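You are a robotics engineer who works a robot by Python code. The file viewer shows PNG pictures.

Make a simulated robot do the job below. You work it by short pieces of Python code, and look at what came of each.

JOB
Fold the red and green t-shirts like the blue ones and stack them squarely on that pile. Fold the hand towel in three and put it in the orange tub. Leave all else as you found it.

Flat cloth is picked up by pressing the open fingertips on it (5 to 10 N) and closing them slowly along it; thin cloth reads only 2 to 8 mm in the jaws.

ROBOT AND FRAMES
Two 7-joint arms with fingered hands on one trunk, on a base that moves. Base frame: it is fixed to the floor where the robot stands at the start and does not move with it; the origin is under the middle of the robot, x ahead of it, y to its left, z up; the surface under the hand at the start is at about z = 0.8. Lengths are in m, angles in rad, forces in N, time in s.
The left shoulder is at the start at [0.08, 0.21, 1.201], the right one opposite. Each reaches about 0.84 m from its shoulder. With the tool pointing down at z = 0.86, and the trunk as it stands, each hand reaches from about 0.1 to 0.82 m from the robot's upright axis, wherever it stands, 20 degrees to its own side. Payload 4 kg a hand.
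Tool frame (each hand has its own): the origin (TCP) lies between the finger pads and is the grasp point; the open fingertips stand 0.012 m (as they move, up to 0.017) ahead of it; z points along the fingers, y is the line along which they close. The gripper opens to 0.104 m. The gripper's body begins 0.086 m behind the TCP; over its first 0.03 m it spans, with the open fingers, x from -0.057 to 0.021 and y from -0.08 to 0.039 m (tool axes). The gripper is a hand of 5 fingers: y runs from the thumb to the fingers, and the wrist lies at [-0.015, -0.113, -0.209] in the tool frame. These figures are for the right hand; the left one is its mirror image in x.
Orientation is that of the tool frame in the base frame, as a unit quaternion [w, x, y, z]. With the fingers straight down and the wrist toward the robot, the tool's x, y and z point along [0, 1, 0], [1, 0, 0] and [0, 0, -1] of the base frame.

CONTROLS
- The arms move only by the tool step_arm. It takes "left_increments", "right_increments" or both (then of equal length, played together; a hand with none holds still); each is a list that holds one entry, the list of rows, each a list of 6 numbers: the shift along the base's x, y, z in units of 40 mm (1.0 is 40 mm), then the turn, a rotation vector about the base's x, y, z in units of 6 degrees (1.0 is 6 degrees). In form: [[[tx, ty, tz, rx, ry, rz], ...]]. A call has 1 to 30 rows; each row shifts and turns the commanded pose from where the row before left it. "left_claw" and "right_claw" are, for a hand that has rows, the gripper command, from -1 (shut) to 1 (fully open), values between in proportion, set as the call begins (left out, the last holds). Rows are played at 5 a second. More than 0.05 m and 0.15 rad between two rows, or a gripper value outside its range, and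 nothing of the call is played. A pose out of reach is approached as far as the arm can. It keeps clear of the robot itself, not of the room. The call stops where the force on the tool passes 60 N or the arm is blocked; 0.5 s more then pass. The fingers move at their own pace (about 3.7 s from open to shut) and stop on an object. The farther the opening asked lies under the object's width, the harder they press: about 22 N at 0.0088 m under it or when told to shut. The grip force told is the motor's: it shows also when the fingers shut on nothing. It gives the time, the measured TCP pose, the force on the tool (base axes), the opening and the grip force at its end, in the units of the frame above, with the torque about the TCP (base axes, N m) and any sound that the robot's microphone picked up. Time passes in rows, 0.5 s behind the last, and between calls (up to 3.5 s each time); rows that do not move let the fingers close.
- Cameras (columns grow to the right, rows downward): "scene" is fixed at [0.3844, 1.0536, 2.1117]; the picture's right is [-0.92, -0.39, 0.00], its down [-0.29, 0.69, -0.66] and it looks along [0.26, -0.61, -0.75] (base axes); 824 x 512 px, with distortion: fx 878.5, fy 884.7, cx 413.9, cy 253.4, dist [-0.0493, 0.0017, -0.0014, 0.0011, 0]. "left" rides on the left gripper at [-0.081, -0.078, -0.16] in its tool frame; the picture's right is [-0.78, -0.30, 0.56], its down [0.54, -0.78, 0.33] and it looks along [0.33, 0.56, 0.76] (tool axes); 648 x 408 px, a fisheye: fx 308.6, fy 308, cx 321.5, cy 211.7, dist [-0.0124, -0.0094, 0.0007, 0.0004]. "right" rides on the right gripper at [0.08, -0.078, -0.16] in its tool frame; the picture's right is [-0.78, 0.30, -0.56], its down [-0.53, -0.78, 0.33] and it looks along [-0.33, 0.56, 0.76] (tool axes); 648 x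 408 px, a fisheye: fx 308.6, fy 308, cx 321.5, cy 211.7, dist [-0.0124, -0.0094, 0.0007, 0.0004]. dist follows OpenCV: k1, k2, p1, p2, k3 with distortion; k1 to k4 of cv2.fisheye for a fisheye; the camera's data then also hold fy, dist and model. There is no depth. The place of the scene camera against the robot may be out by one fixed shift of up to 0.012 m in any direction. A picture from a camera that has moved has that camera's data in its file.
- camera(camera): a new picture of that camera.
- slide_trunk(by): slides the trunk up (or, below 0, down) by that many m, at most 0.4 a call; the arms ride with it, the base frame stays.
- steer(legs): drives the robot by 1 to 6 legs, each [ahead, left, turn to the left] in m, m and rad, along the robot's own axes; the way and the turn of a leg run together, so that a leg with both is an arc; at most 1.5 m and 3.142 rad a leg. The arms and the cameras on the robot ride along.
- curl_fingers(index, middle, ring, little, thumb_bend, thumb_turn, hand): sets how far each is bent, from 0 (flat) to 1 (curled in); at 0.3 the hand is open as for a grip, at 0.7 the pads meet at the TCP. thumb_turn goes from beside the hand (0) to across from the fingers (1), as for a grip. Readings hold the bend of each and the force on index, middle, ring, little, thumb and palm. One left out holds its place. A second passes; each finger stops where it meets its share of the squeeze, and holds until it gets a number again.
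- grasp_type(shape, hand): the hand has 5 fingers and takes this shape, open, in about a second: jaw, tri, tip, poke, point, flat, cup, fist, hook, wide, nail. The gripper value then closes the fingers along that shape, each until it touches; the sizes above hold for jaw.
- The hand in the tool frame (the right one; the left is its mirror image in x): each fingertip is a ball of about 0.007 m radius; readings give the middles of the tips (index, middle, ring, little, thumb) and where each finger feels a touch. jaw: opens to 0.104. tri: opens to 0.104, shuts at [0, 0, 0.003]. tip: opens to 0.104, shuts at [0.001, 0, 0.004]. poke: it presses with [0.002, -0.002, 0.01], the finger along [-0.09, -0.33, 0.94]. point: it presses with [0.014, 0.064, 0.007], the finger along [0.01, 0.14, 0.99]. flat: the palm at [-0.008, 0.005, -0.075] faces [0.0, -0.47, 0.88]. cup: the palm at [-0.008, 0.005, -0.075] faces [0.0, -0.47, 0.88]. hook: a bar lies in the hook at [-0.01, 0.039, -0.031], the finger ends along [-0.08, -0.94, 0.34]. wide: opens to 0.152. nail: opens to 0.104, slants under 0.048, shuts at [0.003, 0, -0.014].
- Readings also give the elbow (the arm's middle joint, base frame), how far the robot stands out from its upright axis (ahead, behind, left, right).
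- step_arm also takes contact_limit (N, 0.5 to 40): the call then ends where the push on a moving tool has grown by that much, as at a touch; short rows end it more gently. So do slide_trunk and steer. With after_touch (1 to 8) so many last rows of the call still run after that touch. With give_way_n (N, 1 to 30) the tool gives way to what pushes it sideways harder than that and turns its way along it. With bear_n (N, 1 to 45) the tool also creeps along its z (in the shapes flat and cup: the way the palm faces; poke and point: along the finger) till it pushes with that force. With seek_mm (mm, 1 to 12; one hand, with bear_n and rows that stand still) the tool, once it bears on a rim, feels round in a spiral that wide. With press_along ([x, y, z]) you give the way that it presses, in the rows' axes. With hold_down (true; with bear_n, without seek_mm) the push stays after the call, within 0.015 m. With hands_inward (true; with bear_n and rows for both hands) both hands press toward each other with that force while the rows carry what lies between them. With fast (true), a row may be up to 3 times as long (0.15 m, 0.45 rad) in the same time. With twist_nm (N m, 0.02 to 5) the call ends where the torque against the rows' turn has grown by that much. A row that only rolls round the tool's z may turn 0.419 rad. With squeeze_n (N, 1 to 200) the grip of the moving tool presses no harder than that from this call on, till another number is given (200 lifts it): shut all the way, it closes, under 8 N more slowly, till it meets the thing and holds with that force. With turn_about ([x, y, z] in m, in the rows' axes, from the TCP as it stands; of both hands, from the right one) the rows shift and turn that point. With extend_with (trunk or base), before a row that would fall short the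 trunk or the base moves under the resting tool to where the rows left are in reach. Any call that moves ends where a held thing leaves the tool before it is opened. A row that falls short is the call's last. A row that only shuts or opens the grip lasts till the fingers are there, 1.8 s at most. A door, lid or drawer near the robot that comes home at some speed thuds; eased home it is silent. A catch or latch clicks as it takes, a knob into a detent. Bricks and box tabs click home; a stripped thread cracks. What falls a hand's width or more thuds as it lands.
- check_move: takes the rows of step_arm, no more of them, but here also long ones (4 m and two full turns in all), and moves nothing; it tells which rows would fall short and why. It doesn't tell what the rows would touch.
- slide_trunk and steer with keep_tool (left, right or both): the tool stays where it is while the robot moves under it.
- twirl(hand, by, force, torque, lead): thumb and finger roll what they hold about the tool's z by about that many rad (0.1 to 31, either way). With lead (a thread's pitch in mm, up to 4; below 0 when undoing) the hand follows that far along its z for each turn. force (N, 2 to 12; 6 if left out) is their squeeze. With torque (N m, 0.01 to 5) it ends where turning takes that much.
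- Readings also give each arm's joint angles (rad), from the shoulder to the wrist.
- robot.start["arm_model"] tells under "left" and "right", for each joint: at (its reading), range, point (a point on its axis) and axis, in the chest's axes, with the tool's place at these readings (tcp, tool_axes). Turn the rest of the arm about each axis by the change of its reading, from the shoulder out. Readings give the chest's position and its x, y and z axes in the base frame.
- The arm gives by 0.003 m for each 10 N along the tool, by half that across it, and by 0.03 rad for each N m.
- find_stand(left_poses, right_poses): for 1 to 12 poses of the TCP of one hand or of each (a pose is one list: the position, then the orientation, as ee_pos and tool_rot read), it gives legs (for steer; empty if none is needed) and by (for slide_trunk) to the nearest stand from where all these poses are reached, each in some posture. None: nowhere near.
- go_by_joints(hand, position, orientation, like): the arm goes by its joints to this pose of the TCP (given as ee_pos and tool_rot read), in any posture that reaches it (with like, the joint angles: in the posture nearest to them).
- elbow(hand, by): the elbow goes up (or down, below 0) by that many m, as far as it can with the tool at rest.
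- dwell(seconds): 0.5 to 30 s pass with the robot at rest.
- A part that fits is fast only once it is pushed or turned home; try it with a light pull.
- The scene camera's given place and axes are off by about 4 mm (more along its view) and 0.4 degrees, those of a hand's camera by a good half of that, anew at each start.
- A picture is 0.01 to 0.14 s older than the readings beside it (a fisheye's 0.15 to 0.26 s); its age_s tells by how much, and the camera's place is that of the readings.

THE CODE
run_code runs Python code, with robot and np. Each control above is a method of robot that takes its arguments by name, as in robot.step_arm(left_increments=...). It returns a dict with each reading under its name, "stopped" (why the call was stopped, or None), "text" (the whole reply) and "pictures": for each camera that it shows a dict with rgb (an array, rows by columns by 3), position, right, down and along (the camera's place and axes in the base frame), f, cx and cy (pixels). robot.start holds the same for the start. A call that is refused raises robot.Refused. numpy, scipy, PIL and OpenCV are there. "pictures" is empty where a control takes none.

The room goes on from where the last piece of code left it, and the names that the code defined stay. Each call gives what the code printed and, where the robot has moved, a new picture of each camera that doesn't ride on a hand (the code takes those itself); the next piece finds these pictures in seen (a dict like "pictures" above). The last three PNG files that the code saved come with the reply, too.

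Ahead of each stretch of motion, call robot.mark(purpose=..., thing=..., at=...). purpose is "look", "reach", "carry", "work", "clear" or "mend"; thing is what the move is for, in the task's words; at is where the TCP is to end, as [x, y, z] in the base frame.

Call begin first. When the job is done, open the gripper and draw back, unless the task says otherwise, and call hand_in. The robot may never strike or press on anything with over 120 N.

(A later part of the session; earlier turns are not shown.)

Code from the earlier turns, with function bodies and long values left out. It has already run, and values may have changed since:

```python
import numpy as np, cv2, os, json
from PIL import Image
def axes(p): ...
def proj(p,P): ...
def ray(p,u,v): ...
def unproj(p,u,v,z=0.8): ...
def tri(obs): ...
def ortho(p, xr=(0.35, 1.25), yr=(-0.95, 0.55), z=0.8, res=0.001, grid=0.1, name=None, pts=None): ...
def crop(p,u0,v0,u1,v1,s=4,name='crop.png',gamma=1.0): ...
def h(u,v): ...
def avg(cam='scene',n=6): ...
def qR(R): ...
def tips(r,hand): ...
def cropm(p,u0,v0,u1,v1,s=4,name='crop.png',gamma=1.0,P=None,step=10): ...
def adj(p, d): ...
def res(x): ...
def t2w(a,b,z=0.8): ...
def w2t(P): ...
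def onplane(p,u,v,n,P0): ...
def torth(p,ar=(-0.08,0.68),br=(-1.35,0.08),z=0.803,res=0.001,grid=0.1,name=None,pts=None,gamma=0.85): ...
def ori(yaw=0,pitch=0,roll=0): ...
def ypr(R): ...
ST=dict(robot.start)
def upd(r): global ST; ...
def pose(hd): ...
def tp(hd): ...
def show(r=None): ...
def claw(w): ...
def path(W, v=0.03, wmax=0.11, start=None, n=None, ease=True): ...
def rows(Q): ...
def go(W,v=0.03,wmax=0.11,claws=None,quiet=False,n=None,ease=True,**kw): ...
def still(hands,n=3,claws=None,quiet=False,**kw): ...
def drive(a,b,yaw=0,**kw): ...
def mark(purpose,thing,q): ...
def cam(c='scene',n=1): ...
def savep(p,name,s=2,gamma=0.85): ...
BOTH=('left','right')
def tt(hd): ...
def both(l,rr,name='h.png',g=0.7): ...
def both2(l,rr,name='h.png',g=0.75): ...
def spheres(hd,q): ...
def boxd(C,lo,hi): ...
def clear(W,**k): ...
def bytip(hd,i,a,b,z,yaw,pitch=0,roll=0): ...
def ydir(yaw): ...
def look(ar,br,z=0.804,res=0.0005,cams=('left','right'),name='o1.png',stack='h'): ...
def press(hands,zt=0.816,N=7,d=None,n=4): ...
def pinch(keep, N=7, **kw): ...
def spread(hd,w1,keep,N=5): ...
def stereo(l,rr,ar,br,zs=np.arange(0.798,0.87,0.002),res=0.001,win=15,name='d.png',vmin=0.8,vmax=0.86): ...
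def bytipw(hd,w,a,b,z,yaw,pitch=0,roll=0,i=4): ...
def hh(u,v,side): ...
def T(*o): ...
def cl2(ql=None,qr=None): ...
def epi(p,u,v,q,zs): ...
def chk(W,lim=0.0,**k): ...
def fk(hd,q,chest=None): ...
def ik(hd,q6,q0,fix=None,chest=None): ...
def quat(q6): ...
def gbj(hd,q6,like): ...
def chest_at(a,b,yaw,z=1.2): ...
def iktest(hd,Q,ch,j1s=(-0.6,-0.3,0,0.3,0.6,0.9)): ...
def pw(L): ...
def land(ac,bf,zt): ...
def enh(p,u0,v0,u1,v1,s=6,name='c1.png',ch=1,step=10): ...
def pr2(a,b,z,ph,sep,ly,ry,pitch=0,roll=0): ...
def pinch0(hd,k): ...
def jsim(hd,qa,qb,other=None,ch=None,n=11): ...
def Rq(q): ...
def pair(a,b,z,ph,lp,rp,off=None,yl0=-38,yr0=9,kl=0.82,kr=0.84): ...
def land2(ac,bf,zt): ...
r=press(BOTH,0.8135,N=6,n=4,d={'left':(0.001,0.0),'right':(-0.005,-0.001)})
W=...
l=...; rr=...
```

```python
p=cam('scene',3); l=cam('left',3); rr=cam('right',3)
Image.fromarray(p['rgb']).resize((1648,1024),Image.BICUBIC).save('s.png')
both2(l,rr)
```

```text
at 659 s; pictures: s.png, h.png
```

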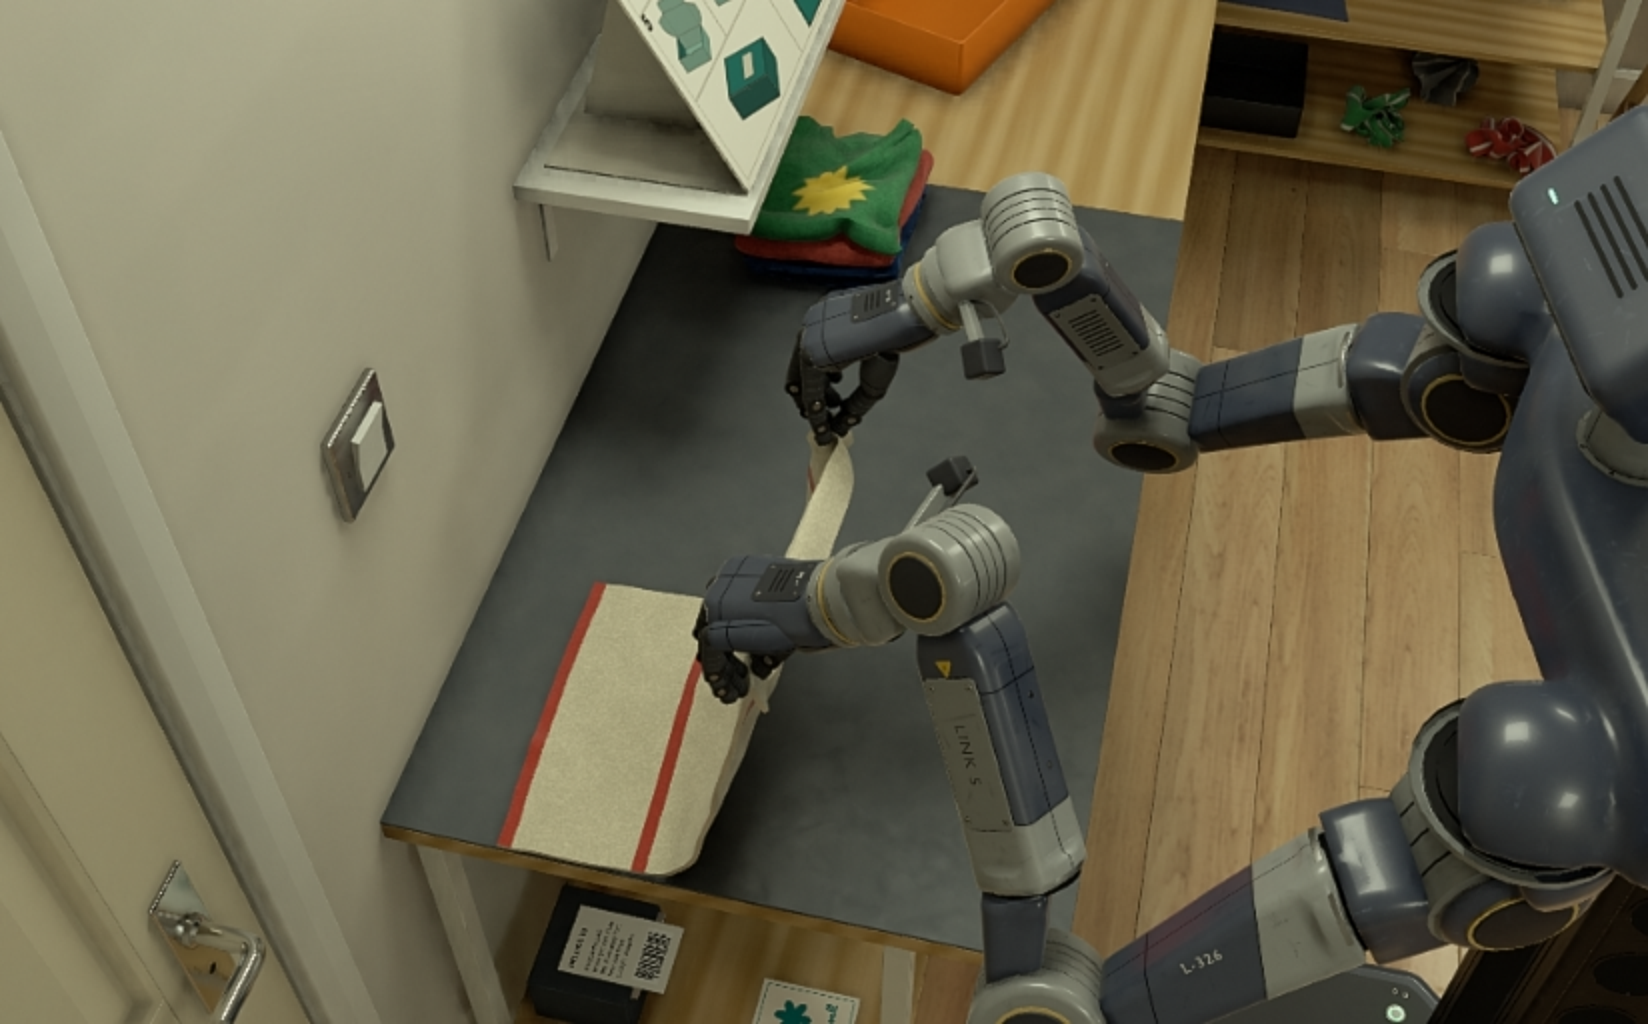

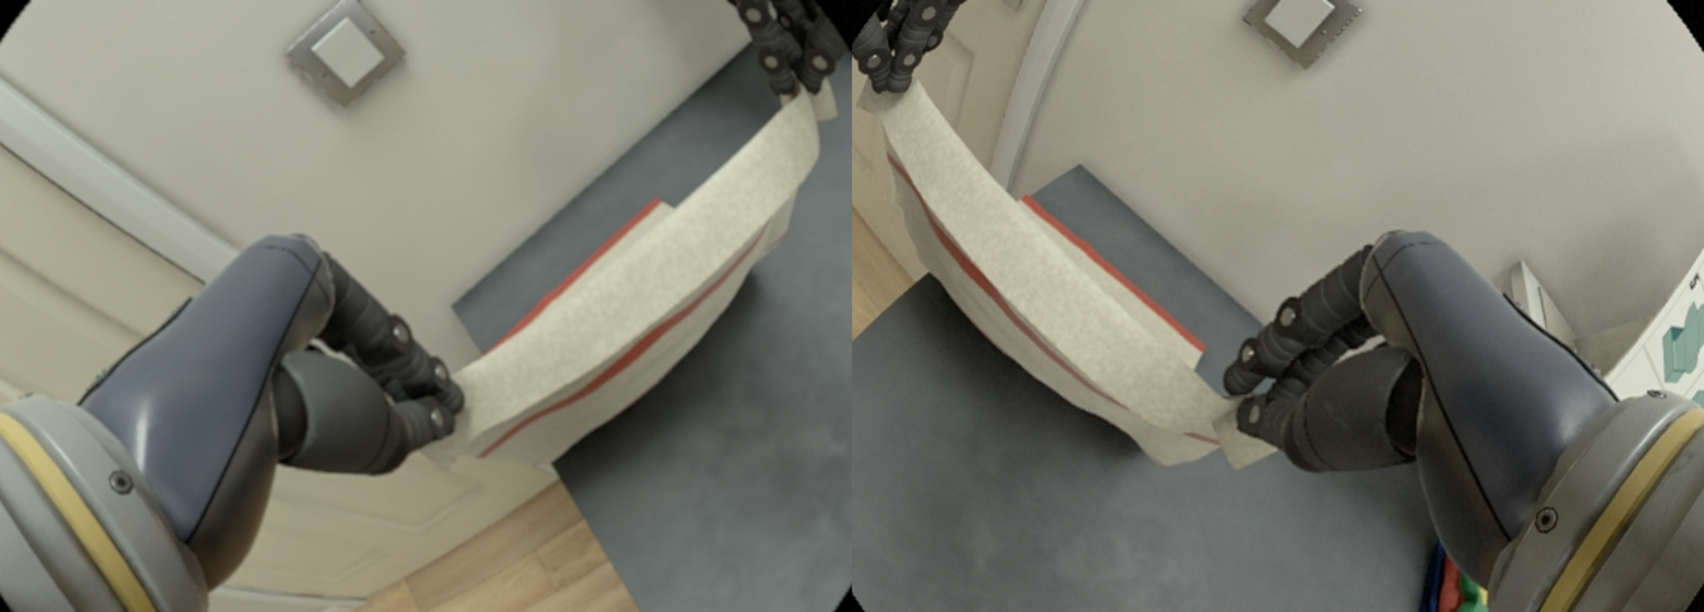

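```python
p=cam('scene',8)
enh(p,235,280,395,450,7,'e1.png')
torth(p,ar=(0.2,0.62),br=(-0.36,0.06),z=0.803,res=0.0005,grid=0.05,name='o1.png')
```

```text
at 659 s; pictures: e1.png, o1.png
```

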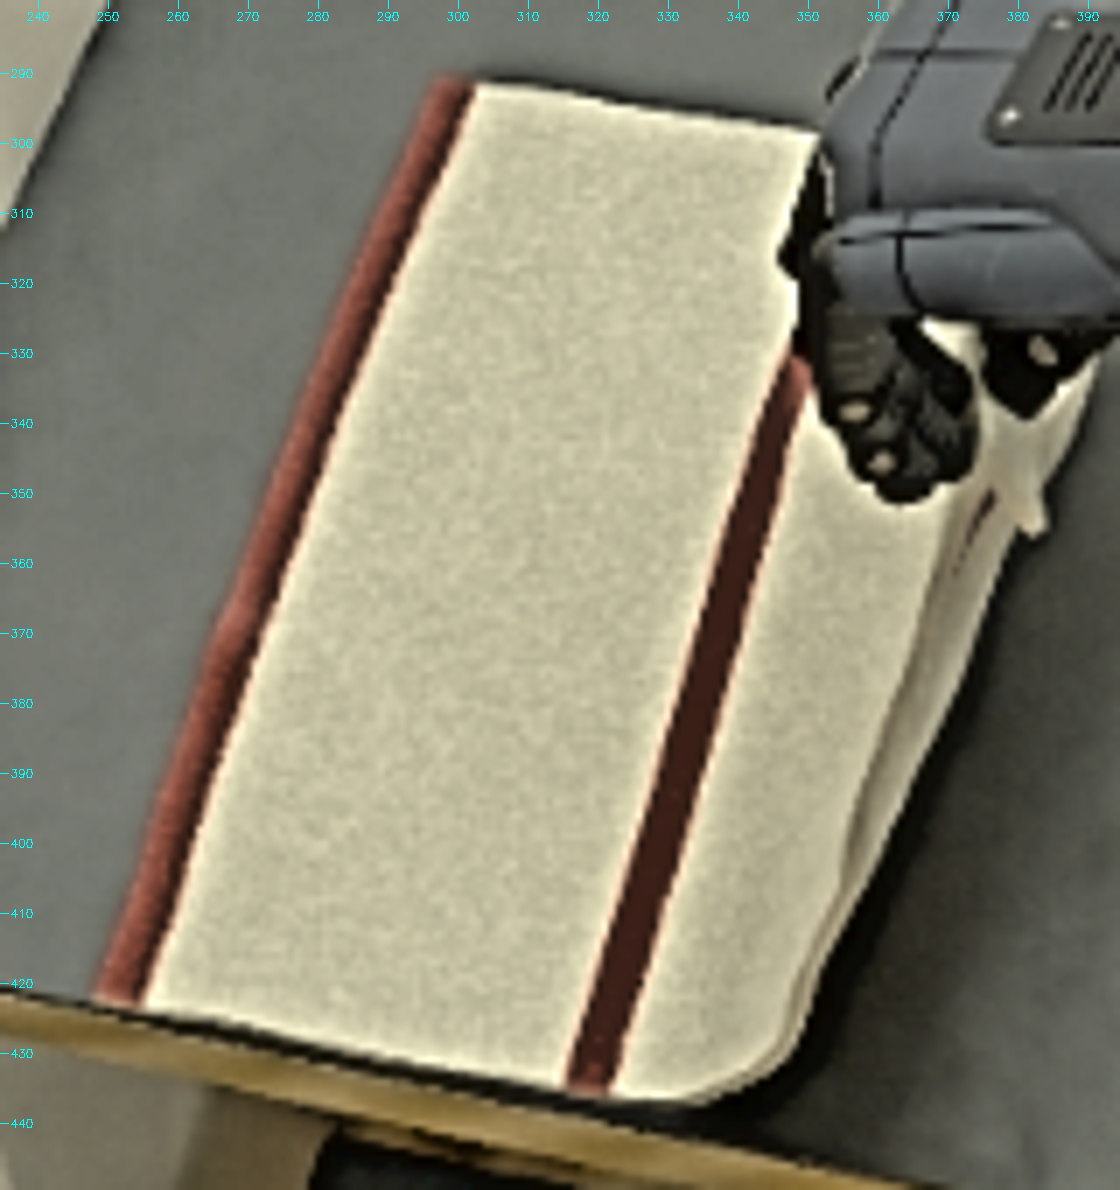

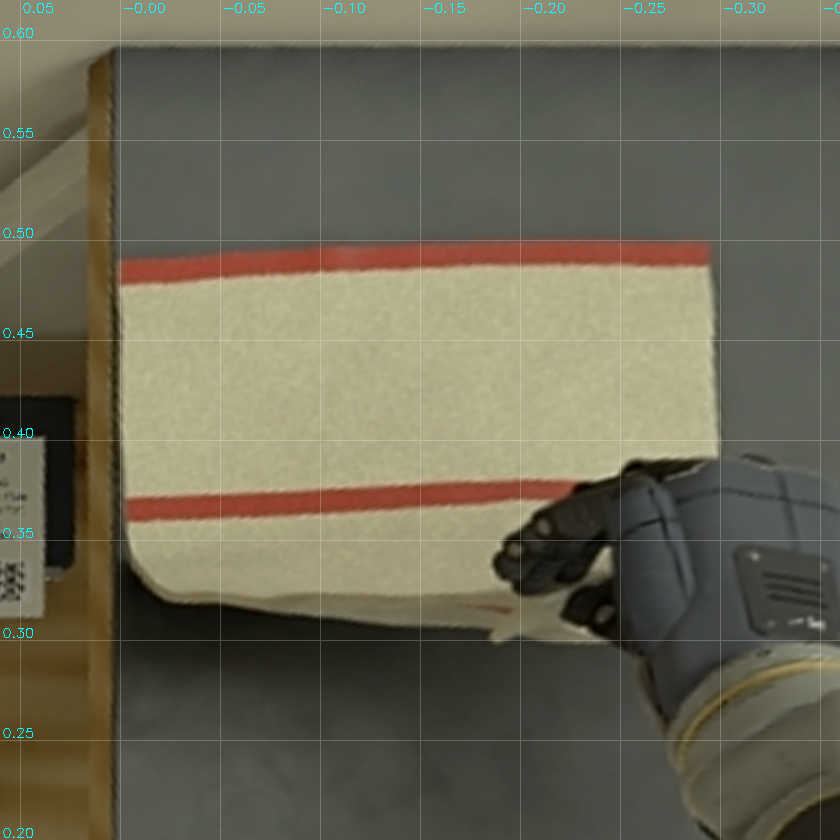

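```python
l=cam('left',6); rr=cam('right',6)
enh(l,290,230,400,330,8,'e1.png')
enh(rr,240,230,350,330,8,'e2.png')
a_=l['rgb'][20:200,500:648]; b_=rr['rgb'][20:200,0:148]
im=np.hstack([a_,b_]); im=(255*(im/255.)**0.7).astype(np.uint8)
Image.fromarray(im).resize((296*5,180*5),Image.BICUBIC).save('e3.png')
```

```text
at 659 s; pictures: e1.png, e2.png, e3.png
```

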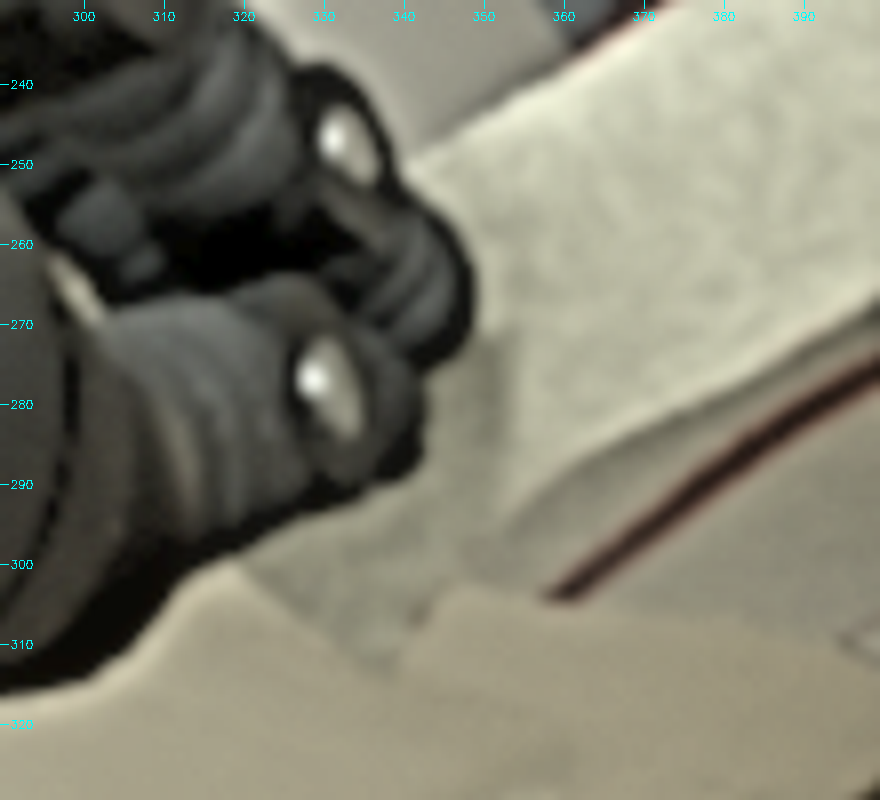

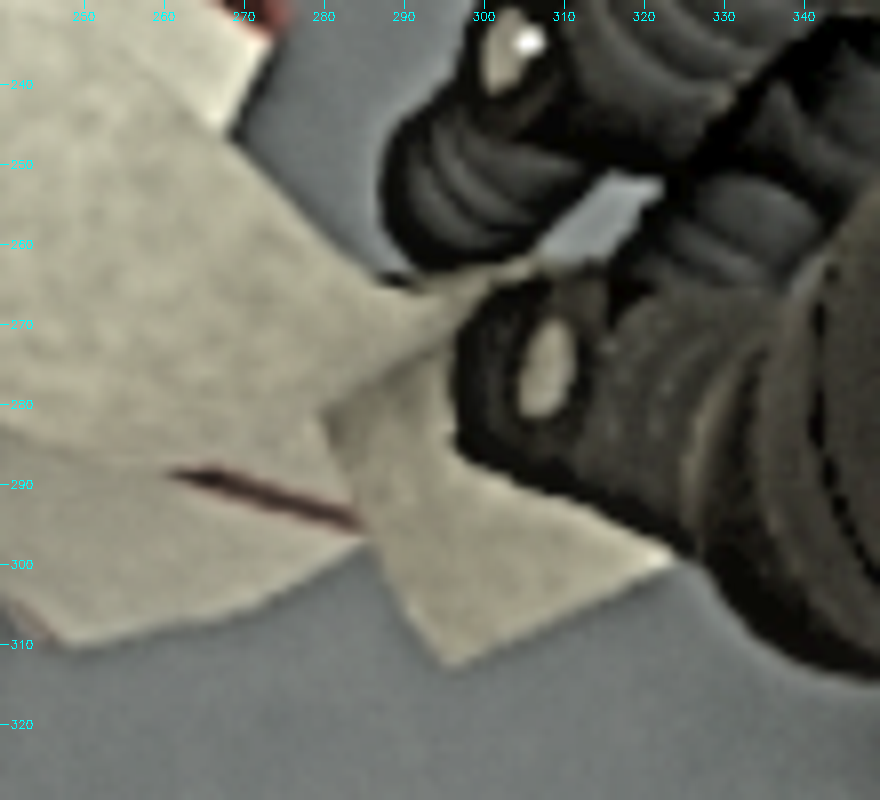

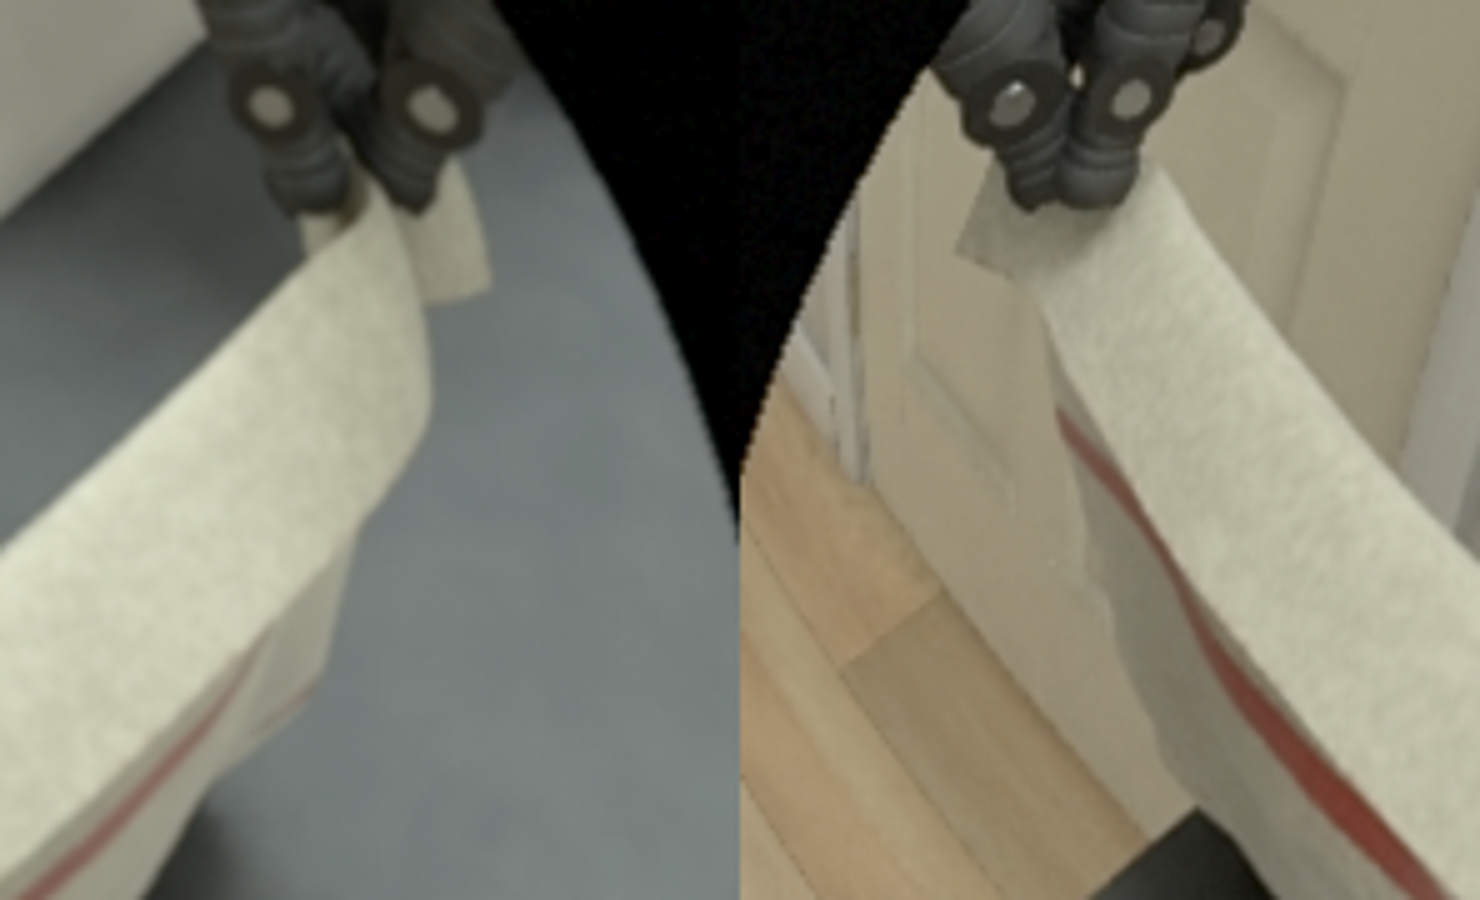

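```python
print('R corner',T((rr,296,313),(l,598,78)))
print('L corner',T((l,338,314),(rr,43,70.4)))
print(tt('left').round(3)); print(tt('right').round(3))
for nm,(u,v) in {'farL':(248,422),'farR':(297,290),'s2L_far':(315.5,435),'s2L_near':(322,436),'s1L_near':(255,423),'s1R_near':(302.5,291.5)}.items():
    print(nm,w2t(unproj(p,u,v,0.802)).round(4))
print(ST['left_joints'] if 'left_joints' in ST else [k for k in ST])
```

```text
R corner (array([ 0.2421, -0.2878,  1.0619]), [0.0003, 0.0003])
L corner (array([ 0.2441, -0.0113,  1.0646]), [0.0007, 0.0007])
[[ 0.257 -0.041  1.092]
 [ 0.269 -0.025  1.092]
 [ 0.264 -0.008  1.095]
 [ 0.265  0.009  1.107]
 [ 0.254 -0.031  1.092]]
[[ 0.262 -0.263  1.092]
 [ 0.266 -0.284  1.092]
 [ 0.264 -0.302  1.094]
 [ 0.266 -0.316  1.108]
 [ 0.254 -0.277  1.092]]
farL [0.4902 0.0001 0.802 ]
farR [ 0.4996 -0.2959  0.802 ]
s2L_far [ 0.37  -0.003  0.802]
s2L_near [ 0.3587 -0.0037  0.802 ]
s1L_near [ 0.4778 -0.0009  0.802 ]
s1R_near [ 0.4881 -0.2949  0.802 ]
['stopped', 'text', 't', 'left_ee_pos', 'left_tool_rot', 'left_wrist_force', 'left_moment', 'left_opening', 'left_grip_force', 'left_shape', 'left_bend', 'left_finger forces', 'left_fingertips', 'left_joint angles', 'left_elbow', 'right_ee_pos', 'right_tool_rot', 'right_wrist_force', 'right_moment', 'right_opening', 'right_grip_force', 'right_shape', 'right_bend', 'right_finger forces', 'right_fingertips', 'right_joint angles', 'right_elbow', 'trunk travel left (down, up)', 'robot x, y, heading', 'stands out', 'chest position', 'chest axes', 'pictures', 'arm_model', "left joints allow a turn about the tool's z of", "right joints allow a turn about the tool's z of", 'left_mean force', 'right_mean force', 'right_touch', 'stopped in row 3 (left hand)', 'left_touch', 'stopped in row 3 (right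 hand)', 'right hand out of reach, approached as far as the arm can']
at 659 s; pictures: none, as the robot has not moved
```

```python
print('stripe4 left end',T((l,358,304.5),(rr,64,103)))
print('stripe4 left end via scene',T((l,358,304.5),(p,376.5,350)))
print('L corner via scene',T((l,338,314),(p,383.5,356)))
print('stripe3 right end',T((rr,247,310),(l,564,156)))
enh(l,330,180,600,340,5,'e1.png'); enh(rr,40,80,310,330,4,'e2.png')
```

```text
stripe4 left end (array([ 0.2726, -0.0065,  1.0057]), [0.0005, 0.0005])
stripe4 left end via scene (array([ 0.2548, -0.0235,  1.0502]), [0.0064, 0.0064])
L corner via scene (array([ 0.2452, -0.0104,  1.0623]), [0.0006, 0.0006])
stripe3 right end (array([ 0.2911, -0.2953,  0.9047]), [0.0002, 0.0002])
at 659 s; pictures: e1.png, e2.png
```

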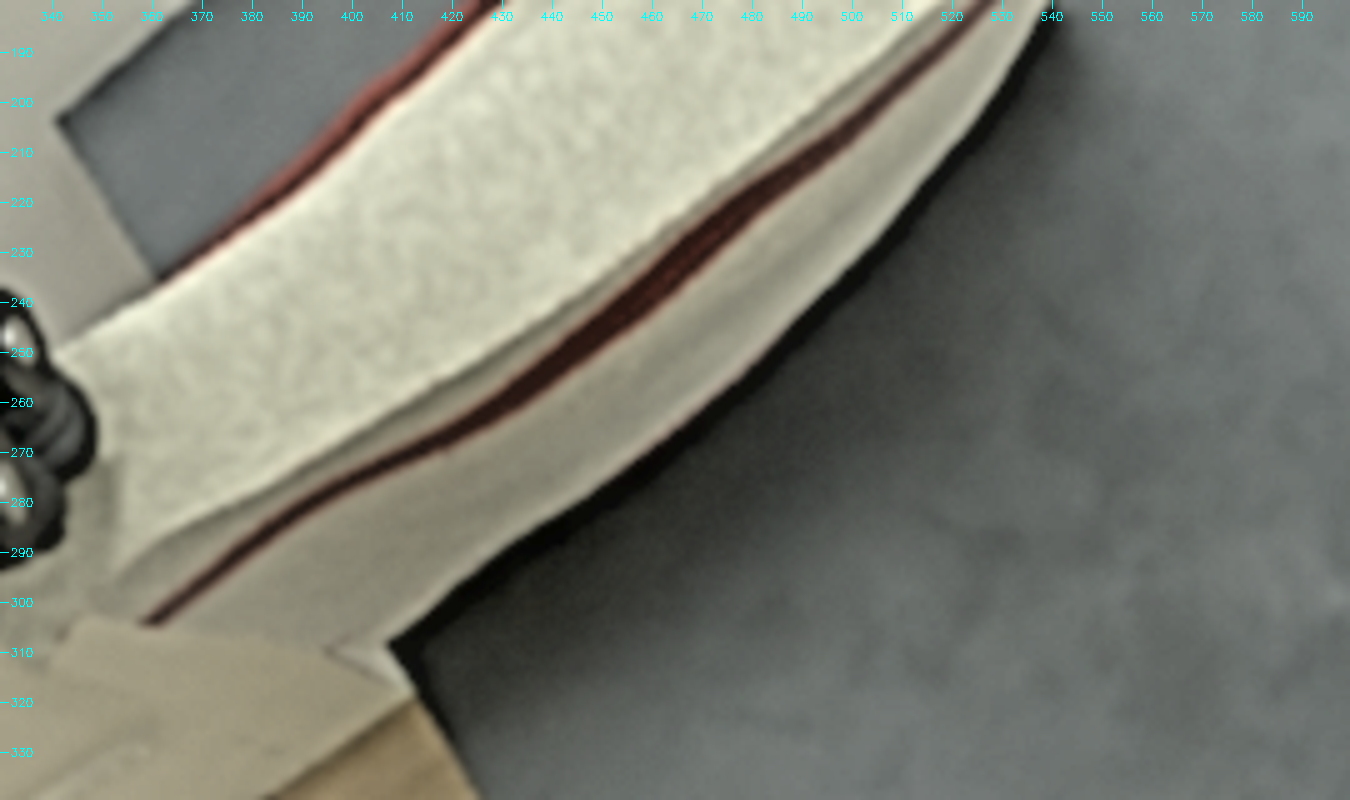

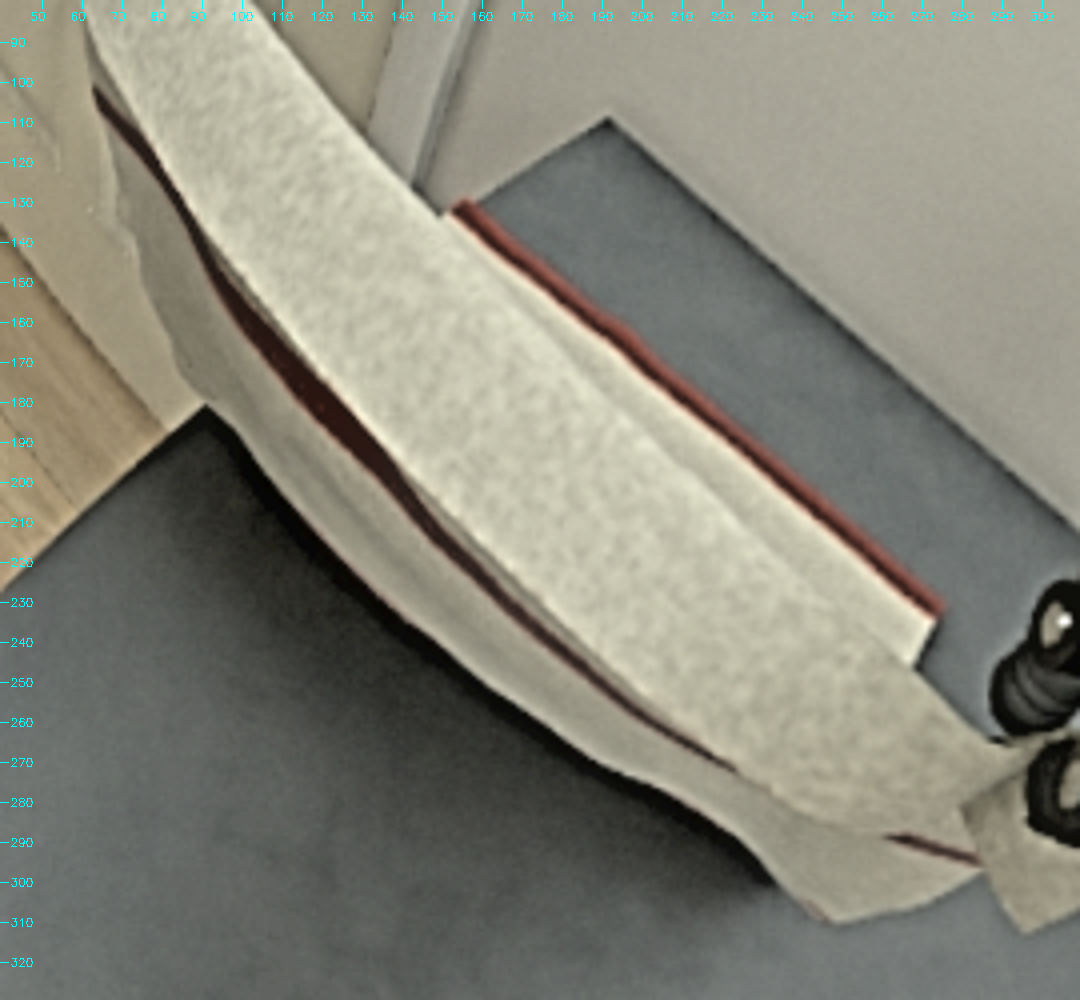

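```python
Lf=[pr2(0.236,-0.158,1.035,0.8,0.244,-10,10,8),
    pr2(0.192,-0.162,0.972,1.6,0.248,-10,10,5),
    pr2(0.180,-0.163,0.942,1.8,0.248,-10,10,4),
    pr2(0.215,-0.162,0.916,1.8,0.248,-10,10,3),
    pr2(0.266,-0.160,0.875,1.8,0.248,-10,10,2),
    pr2(0.292,-0.159,0.842,1.8,0.248,-10,10,0)]
W=pw(Lf)
if chk(W,v=0.018):
    mark('work','hand towel',Lf[-1][0])
    go(W,v=0.018)
    p=cam('scene',4); l=cam('left',3); rr=cam('right',3)
    both2(l,rr); enh(p,235,260,475,480,5,'e1.png')
    look((0.1,0.55),(-0.36,0.06))
```

```text
clear {'left': {'shelf': np.float64(0.395), 'wall': np.float64(0.24), 'table': np.float64(0.027)}, 'right': {'shelf': np.float64(0.171), 'wall': np.float64(0.232), 'table': np.float64(0.027)}, 'hands': np.float64(0.058)}
21 rows: every row is in reach
stopped: None t 663.5
left [ 0.288  -0.0352  0.8419] [-8.2  0.4 -0.4] F [0.4, -2.2, -0.8] open 0.0 grip 22.3 ff [0.0, 0.0, 0.0, 0.0, 0.0, 0.1] elb [-0.06  0.16  0.96]
right [ 0.2957 -0.2826  0.8426] [11.7  0.3  0.1] F [-1.4, 2.0, -0.8] open 0.0 grip 21.6 ff [0.0, 0.0, 0.0, 0.0, 0.0, 0.0] elb [-0.08 -0.41  0.94]
base [-0.308 -0.139] 0.1 chest z 1.1968
at 663 s; pictures: scene, h.png, e1.png, o1.png
```

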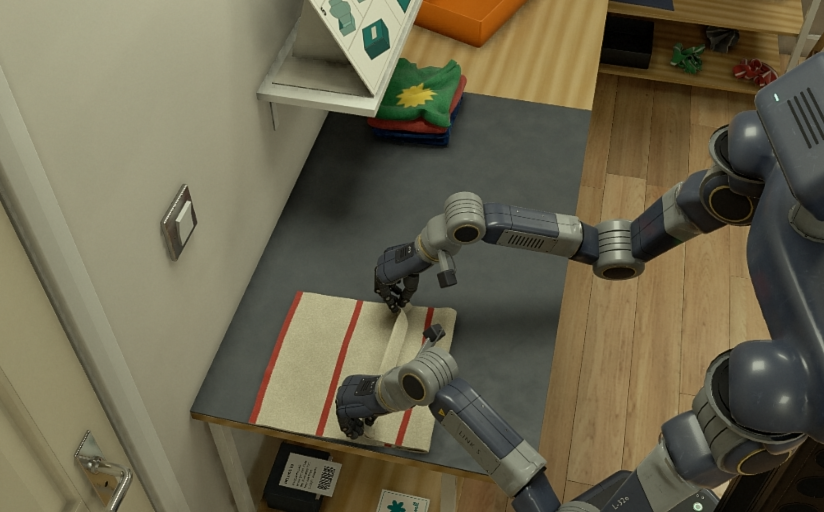

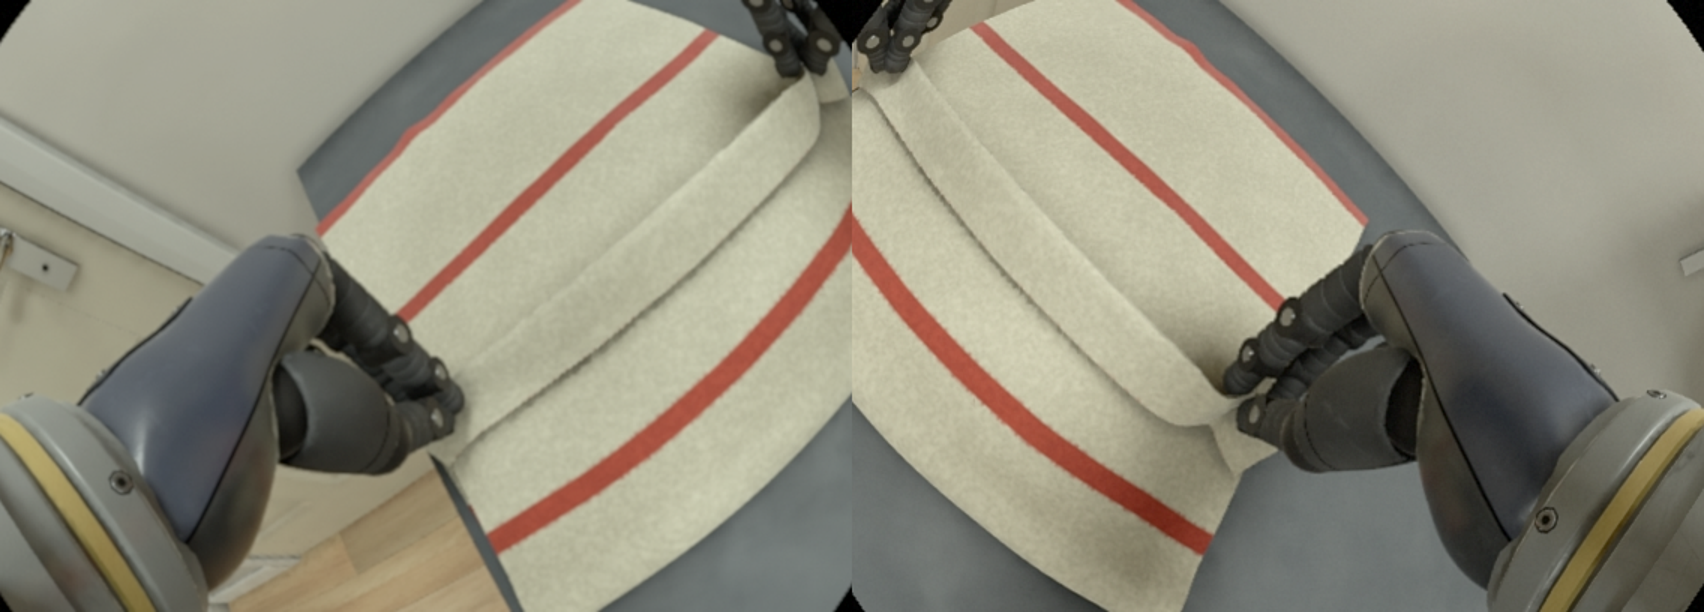

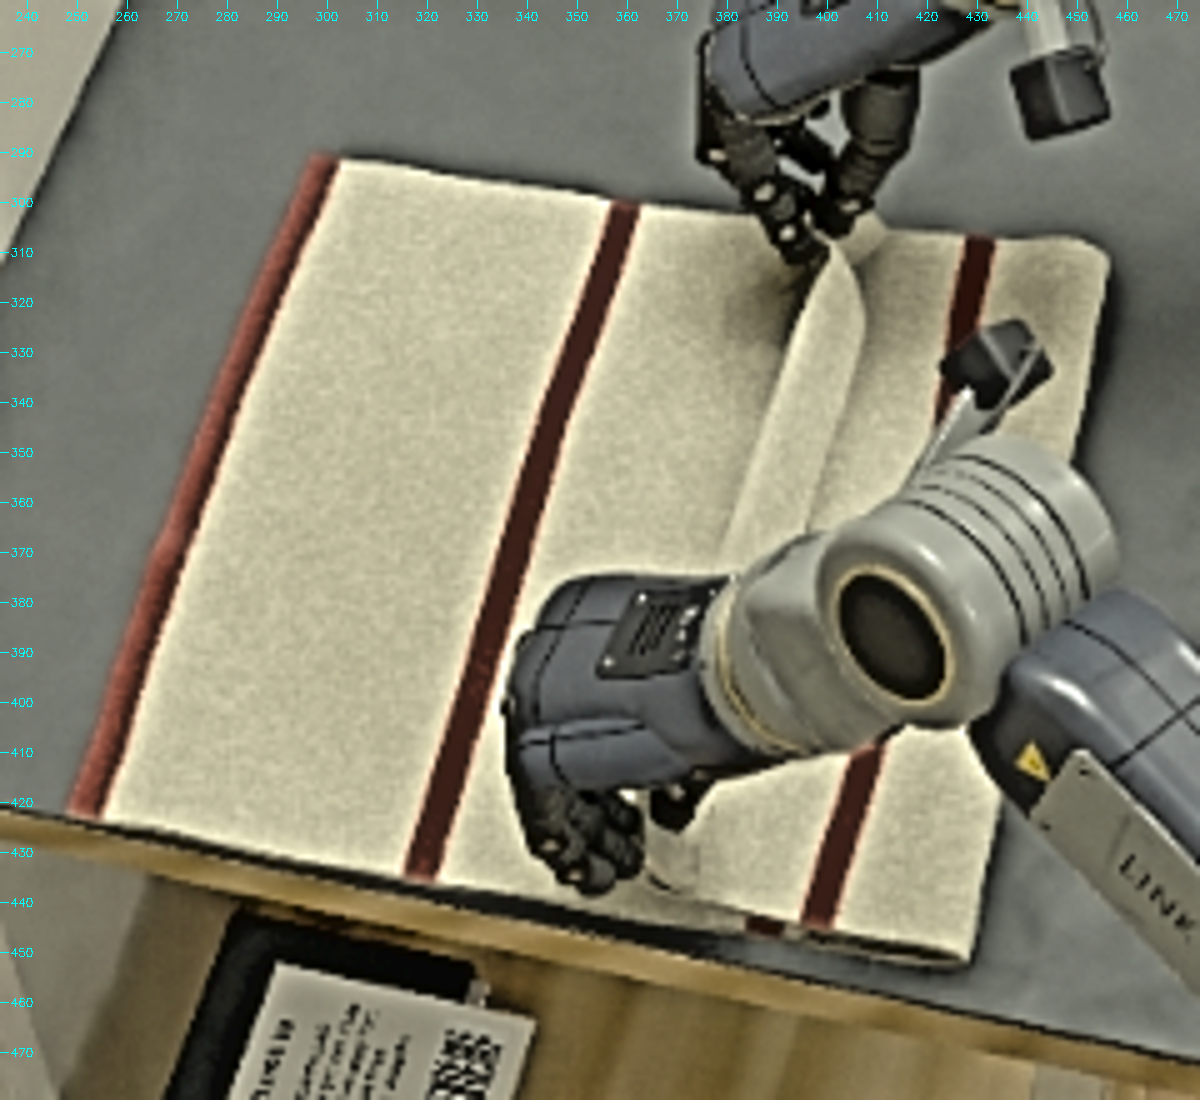

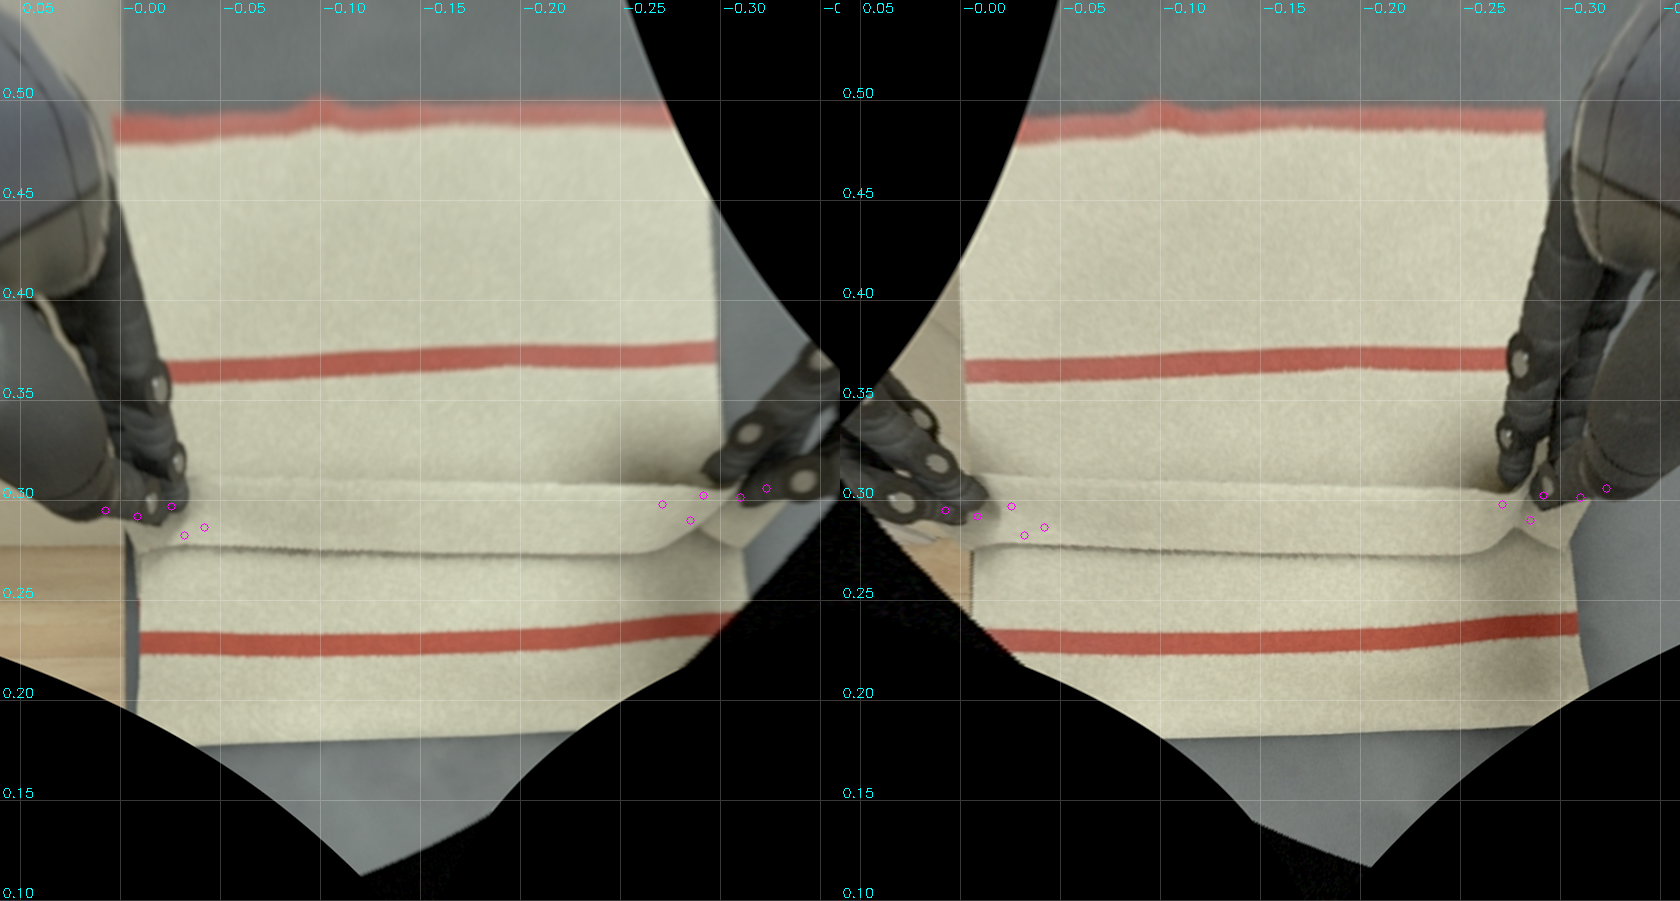

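```python
q=pr2(0.297,-0.159,0.842,1.8,0.248,-10,10,0)
mark('clear','hand towel',q[0])
go(pw([q]),n=8,claws={'left':claw(0.06),'right':claw(0.06)})
p=cam('scene',4); l=cam('left',3); rr=cam('right',3)
both2(l,rr); enh(p,235,260,475,480,5,'e1.png')
look((0.1,0.55),(-0.36,0.06))
```

```text
stopped: None t 665.7
left [ 0.2935 -0.035   0.8417] [-8.2  0.2  0.1] F [-0.5, -0.2, 0.0] open 0.0605 grip 0.1 ff [0.0, 0.0, 0.0, 0.0, 0.0, 0.1] elb [-0.06  0.16  0.97]
right [ 0.301  -0.2829  0.8411] [11.7 -0.1  0.1] F [0.4, 0.8, 0.4] open 0.0608 grip 0.1 ff [0.1, 0.0, 0.0, 0.0, 0.0, 0.0] elb [-0.08 -0.41  0.95]
base [-0.308 -0.139] 0.1 chest z 1.1968
at 666 s; pictures: scene, h.png, e1.png, o1.png
```

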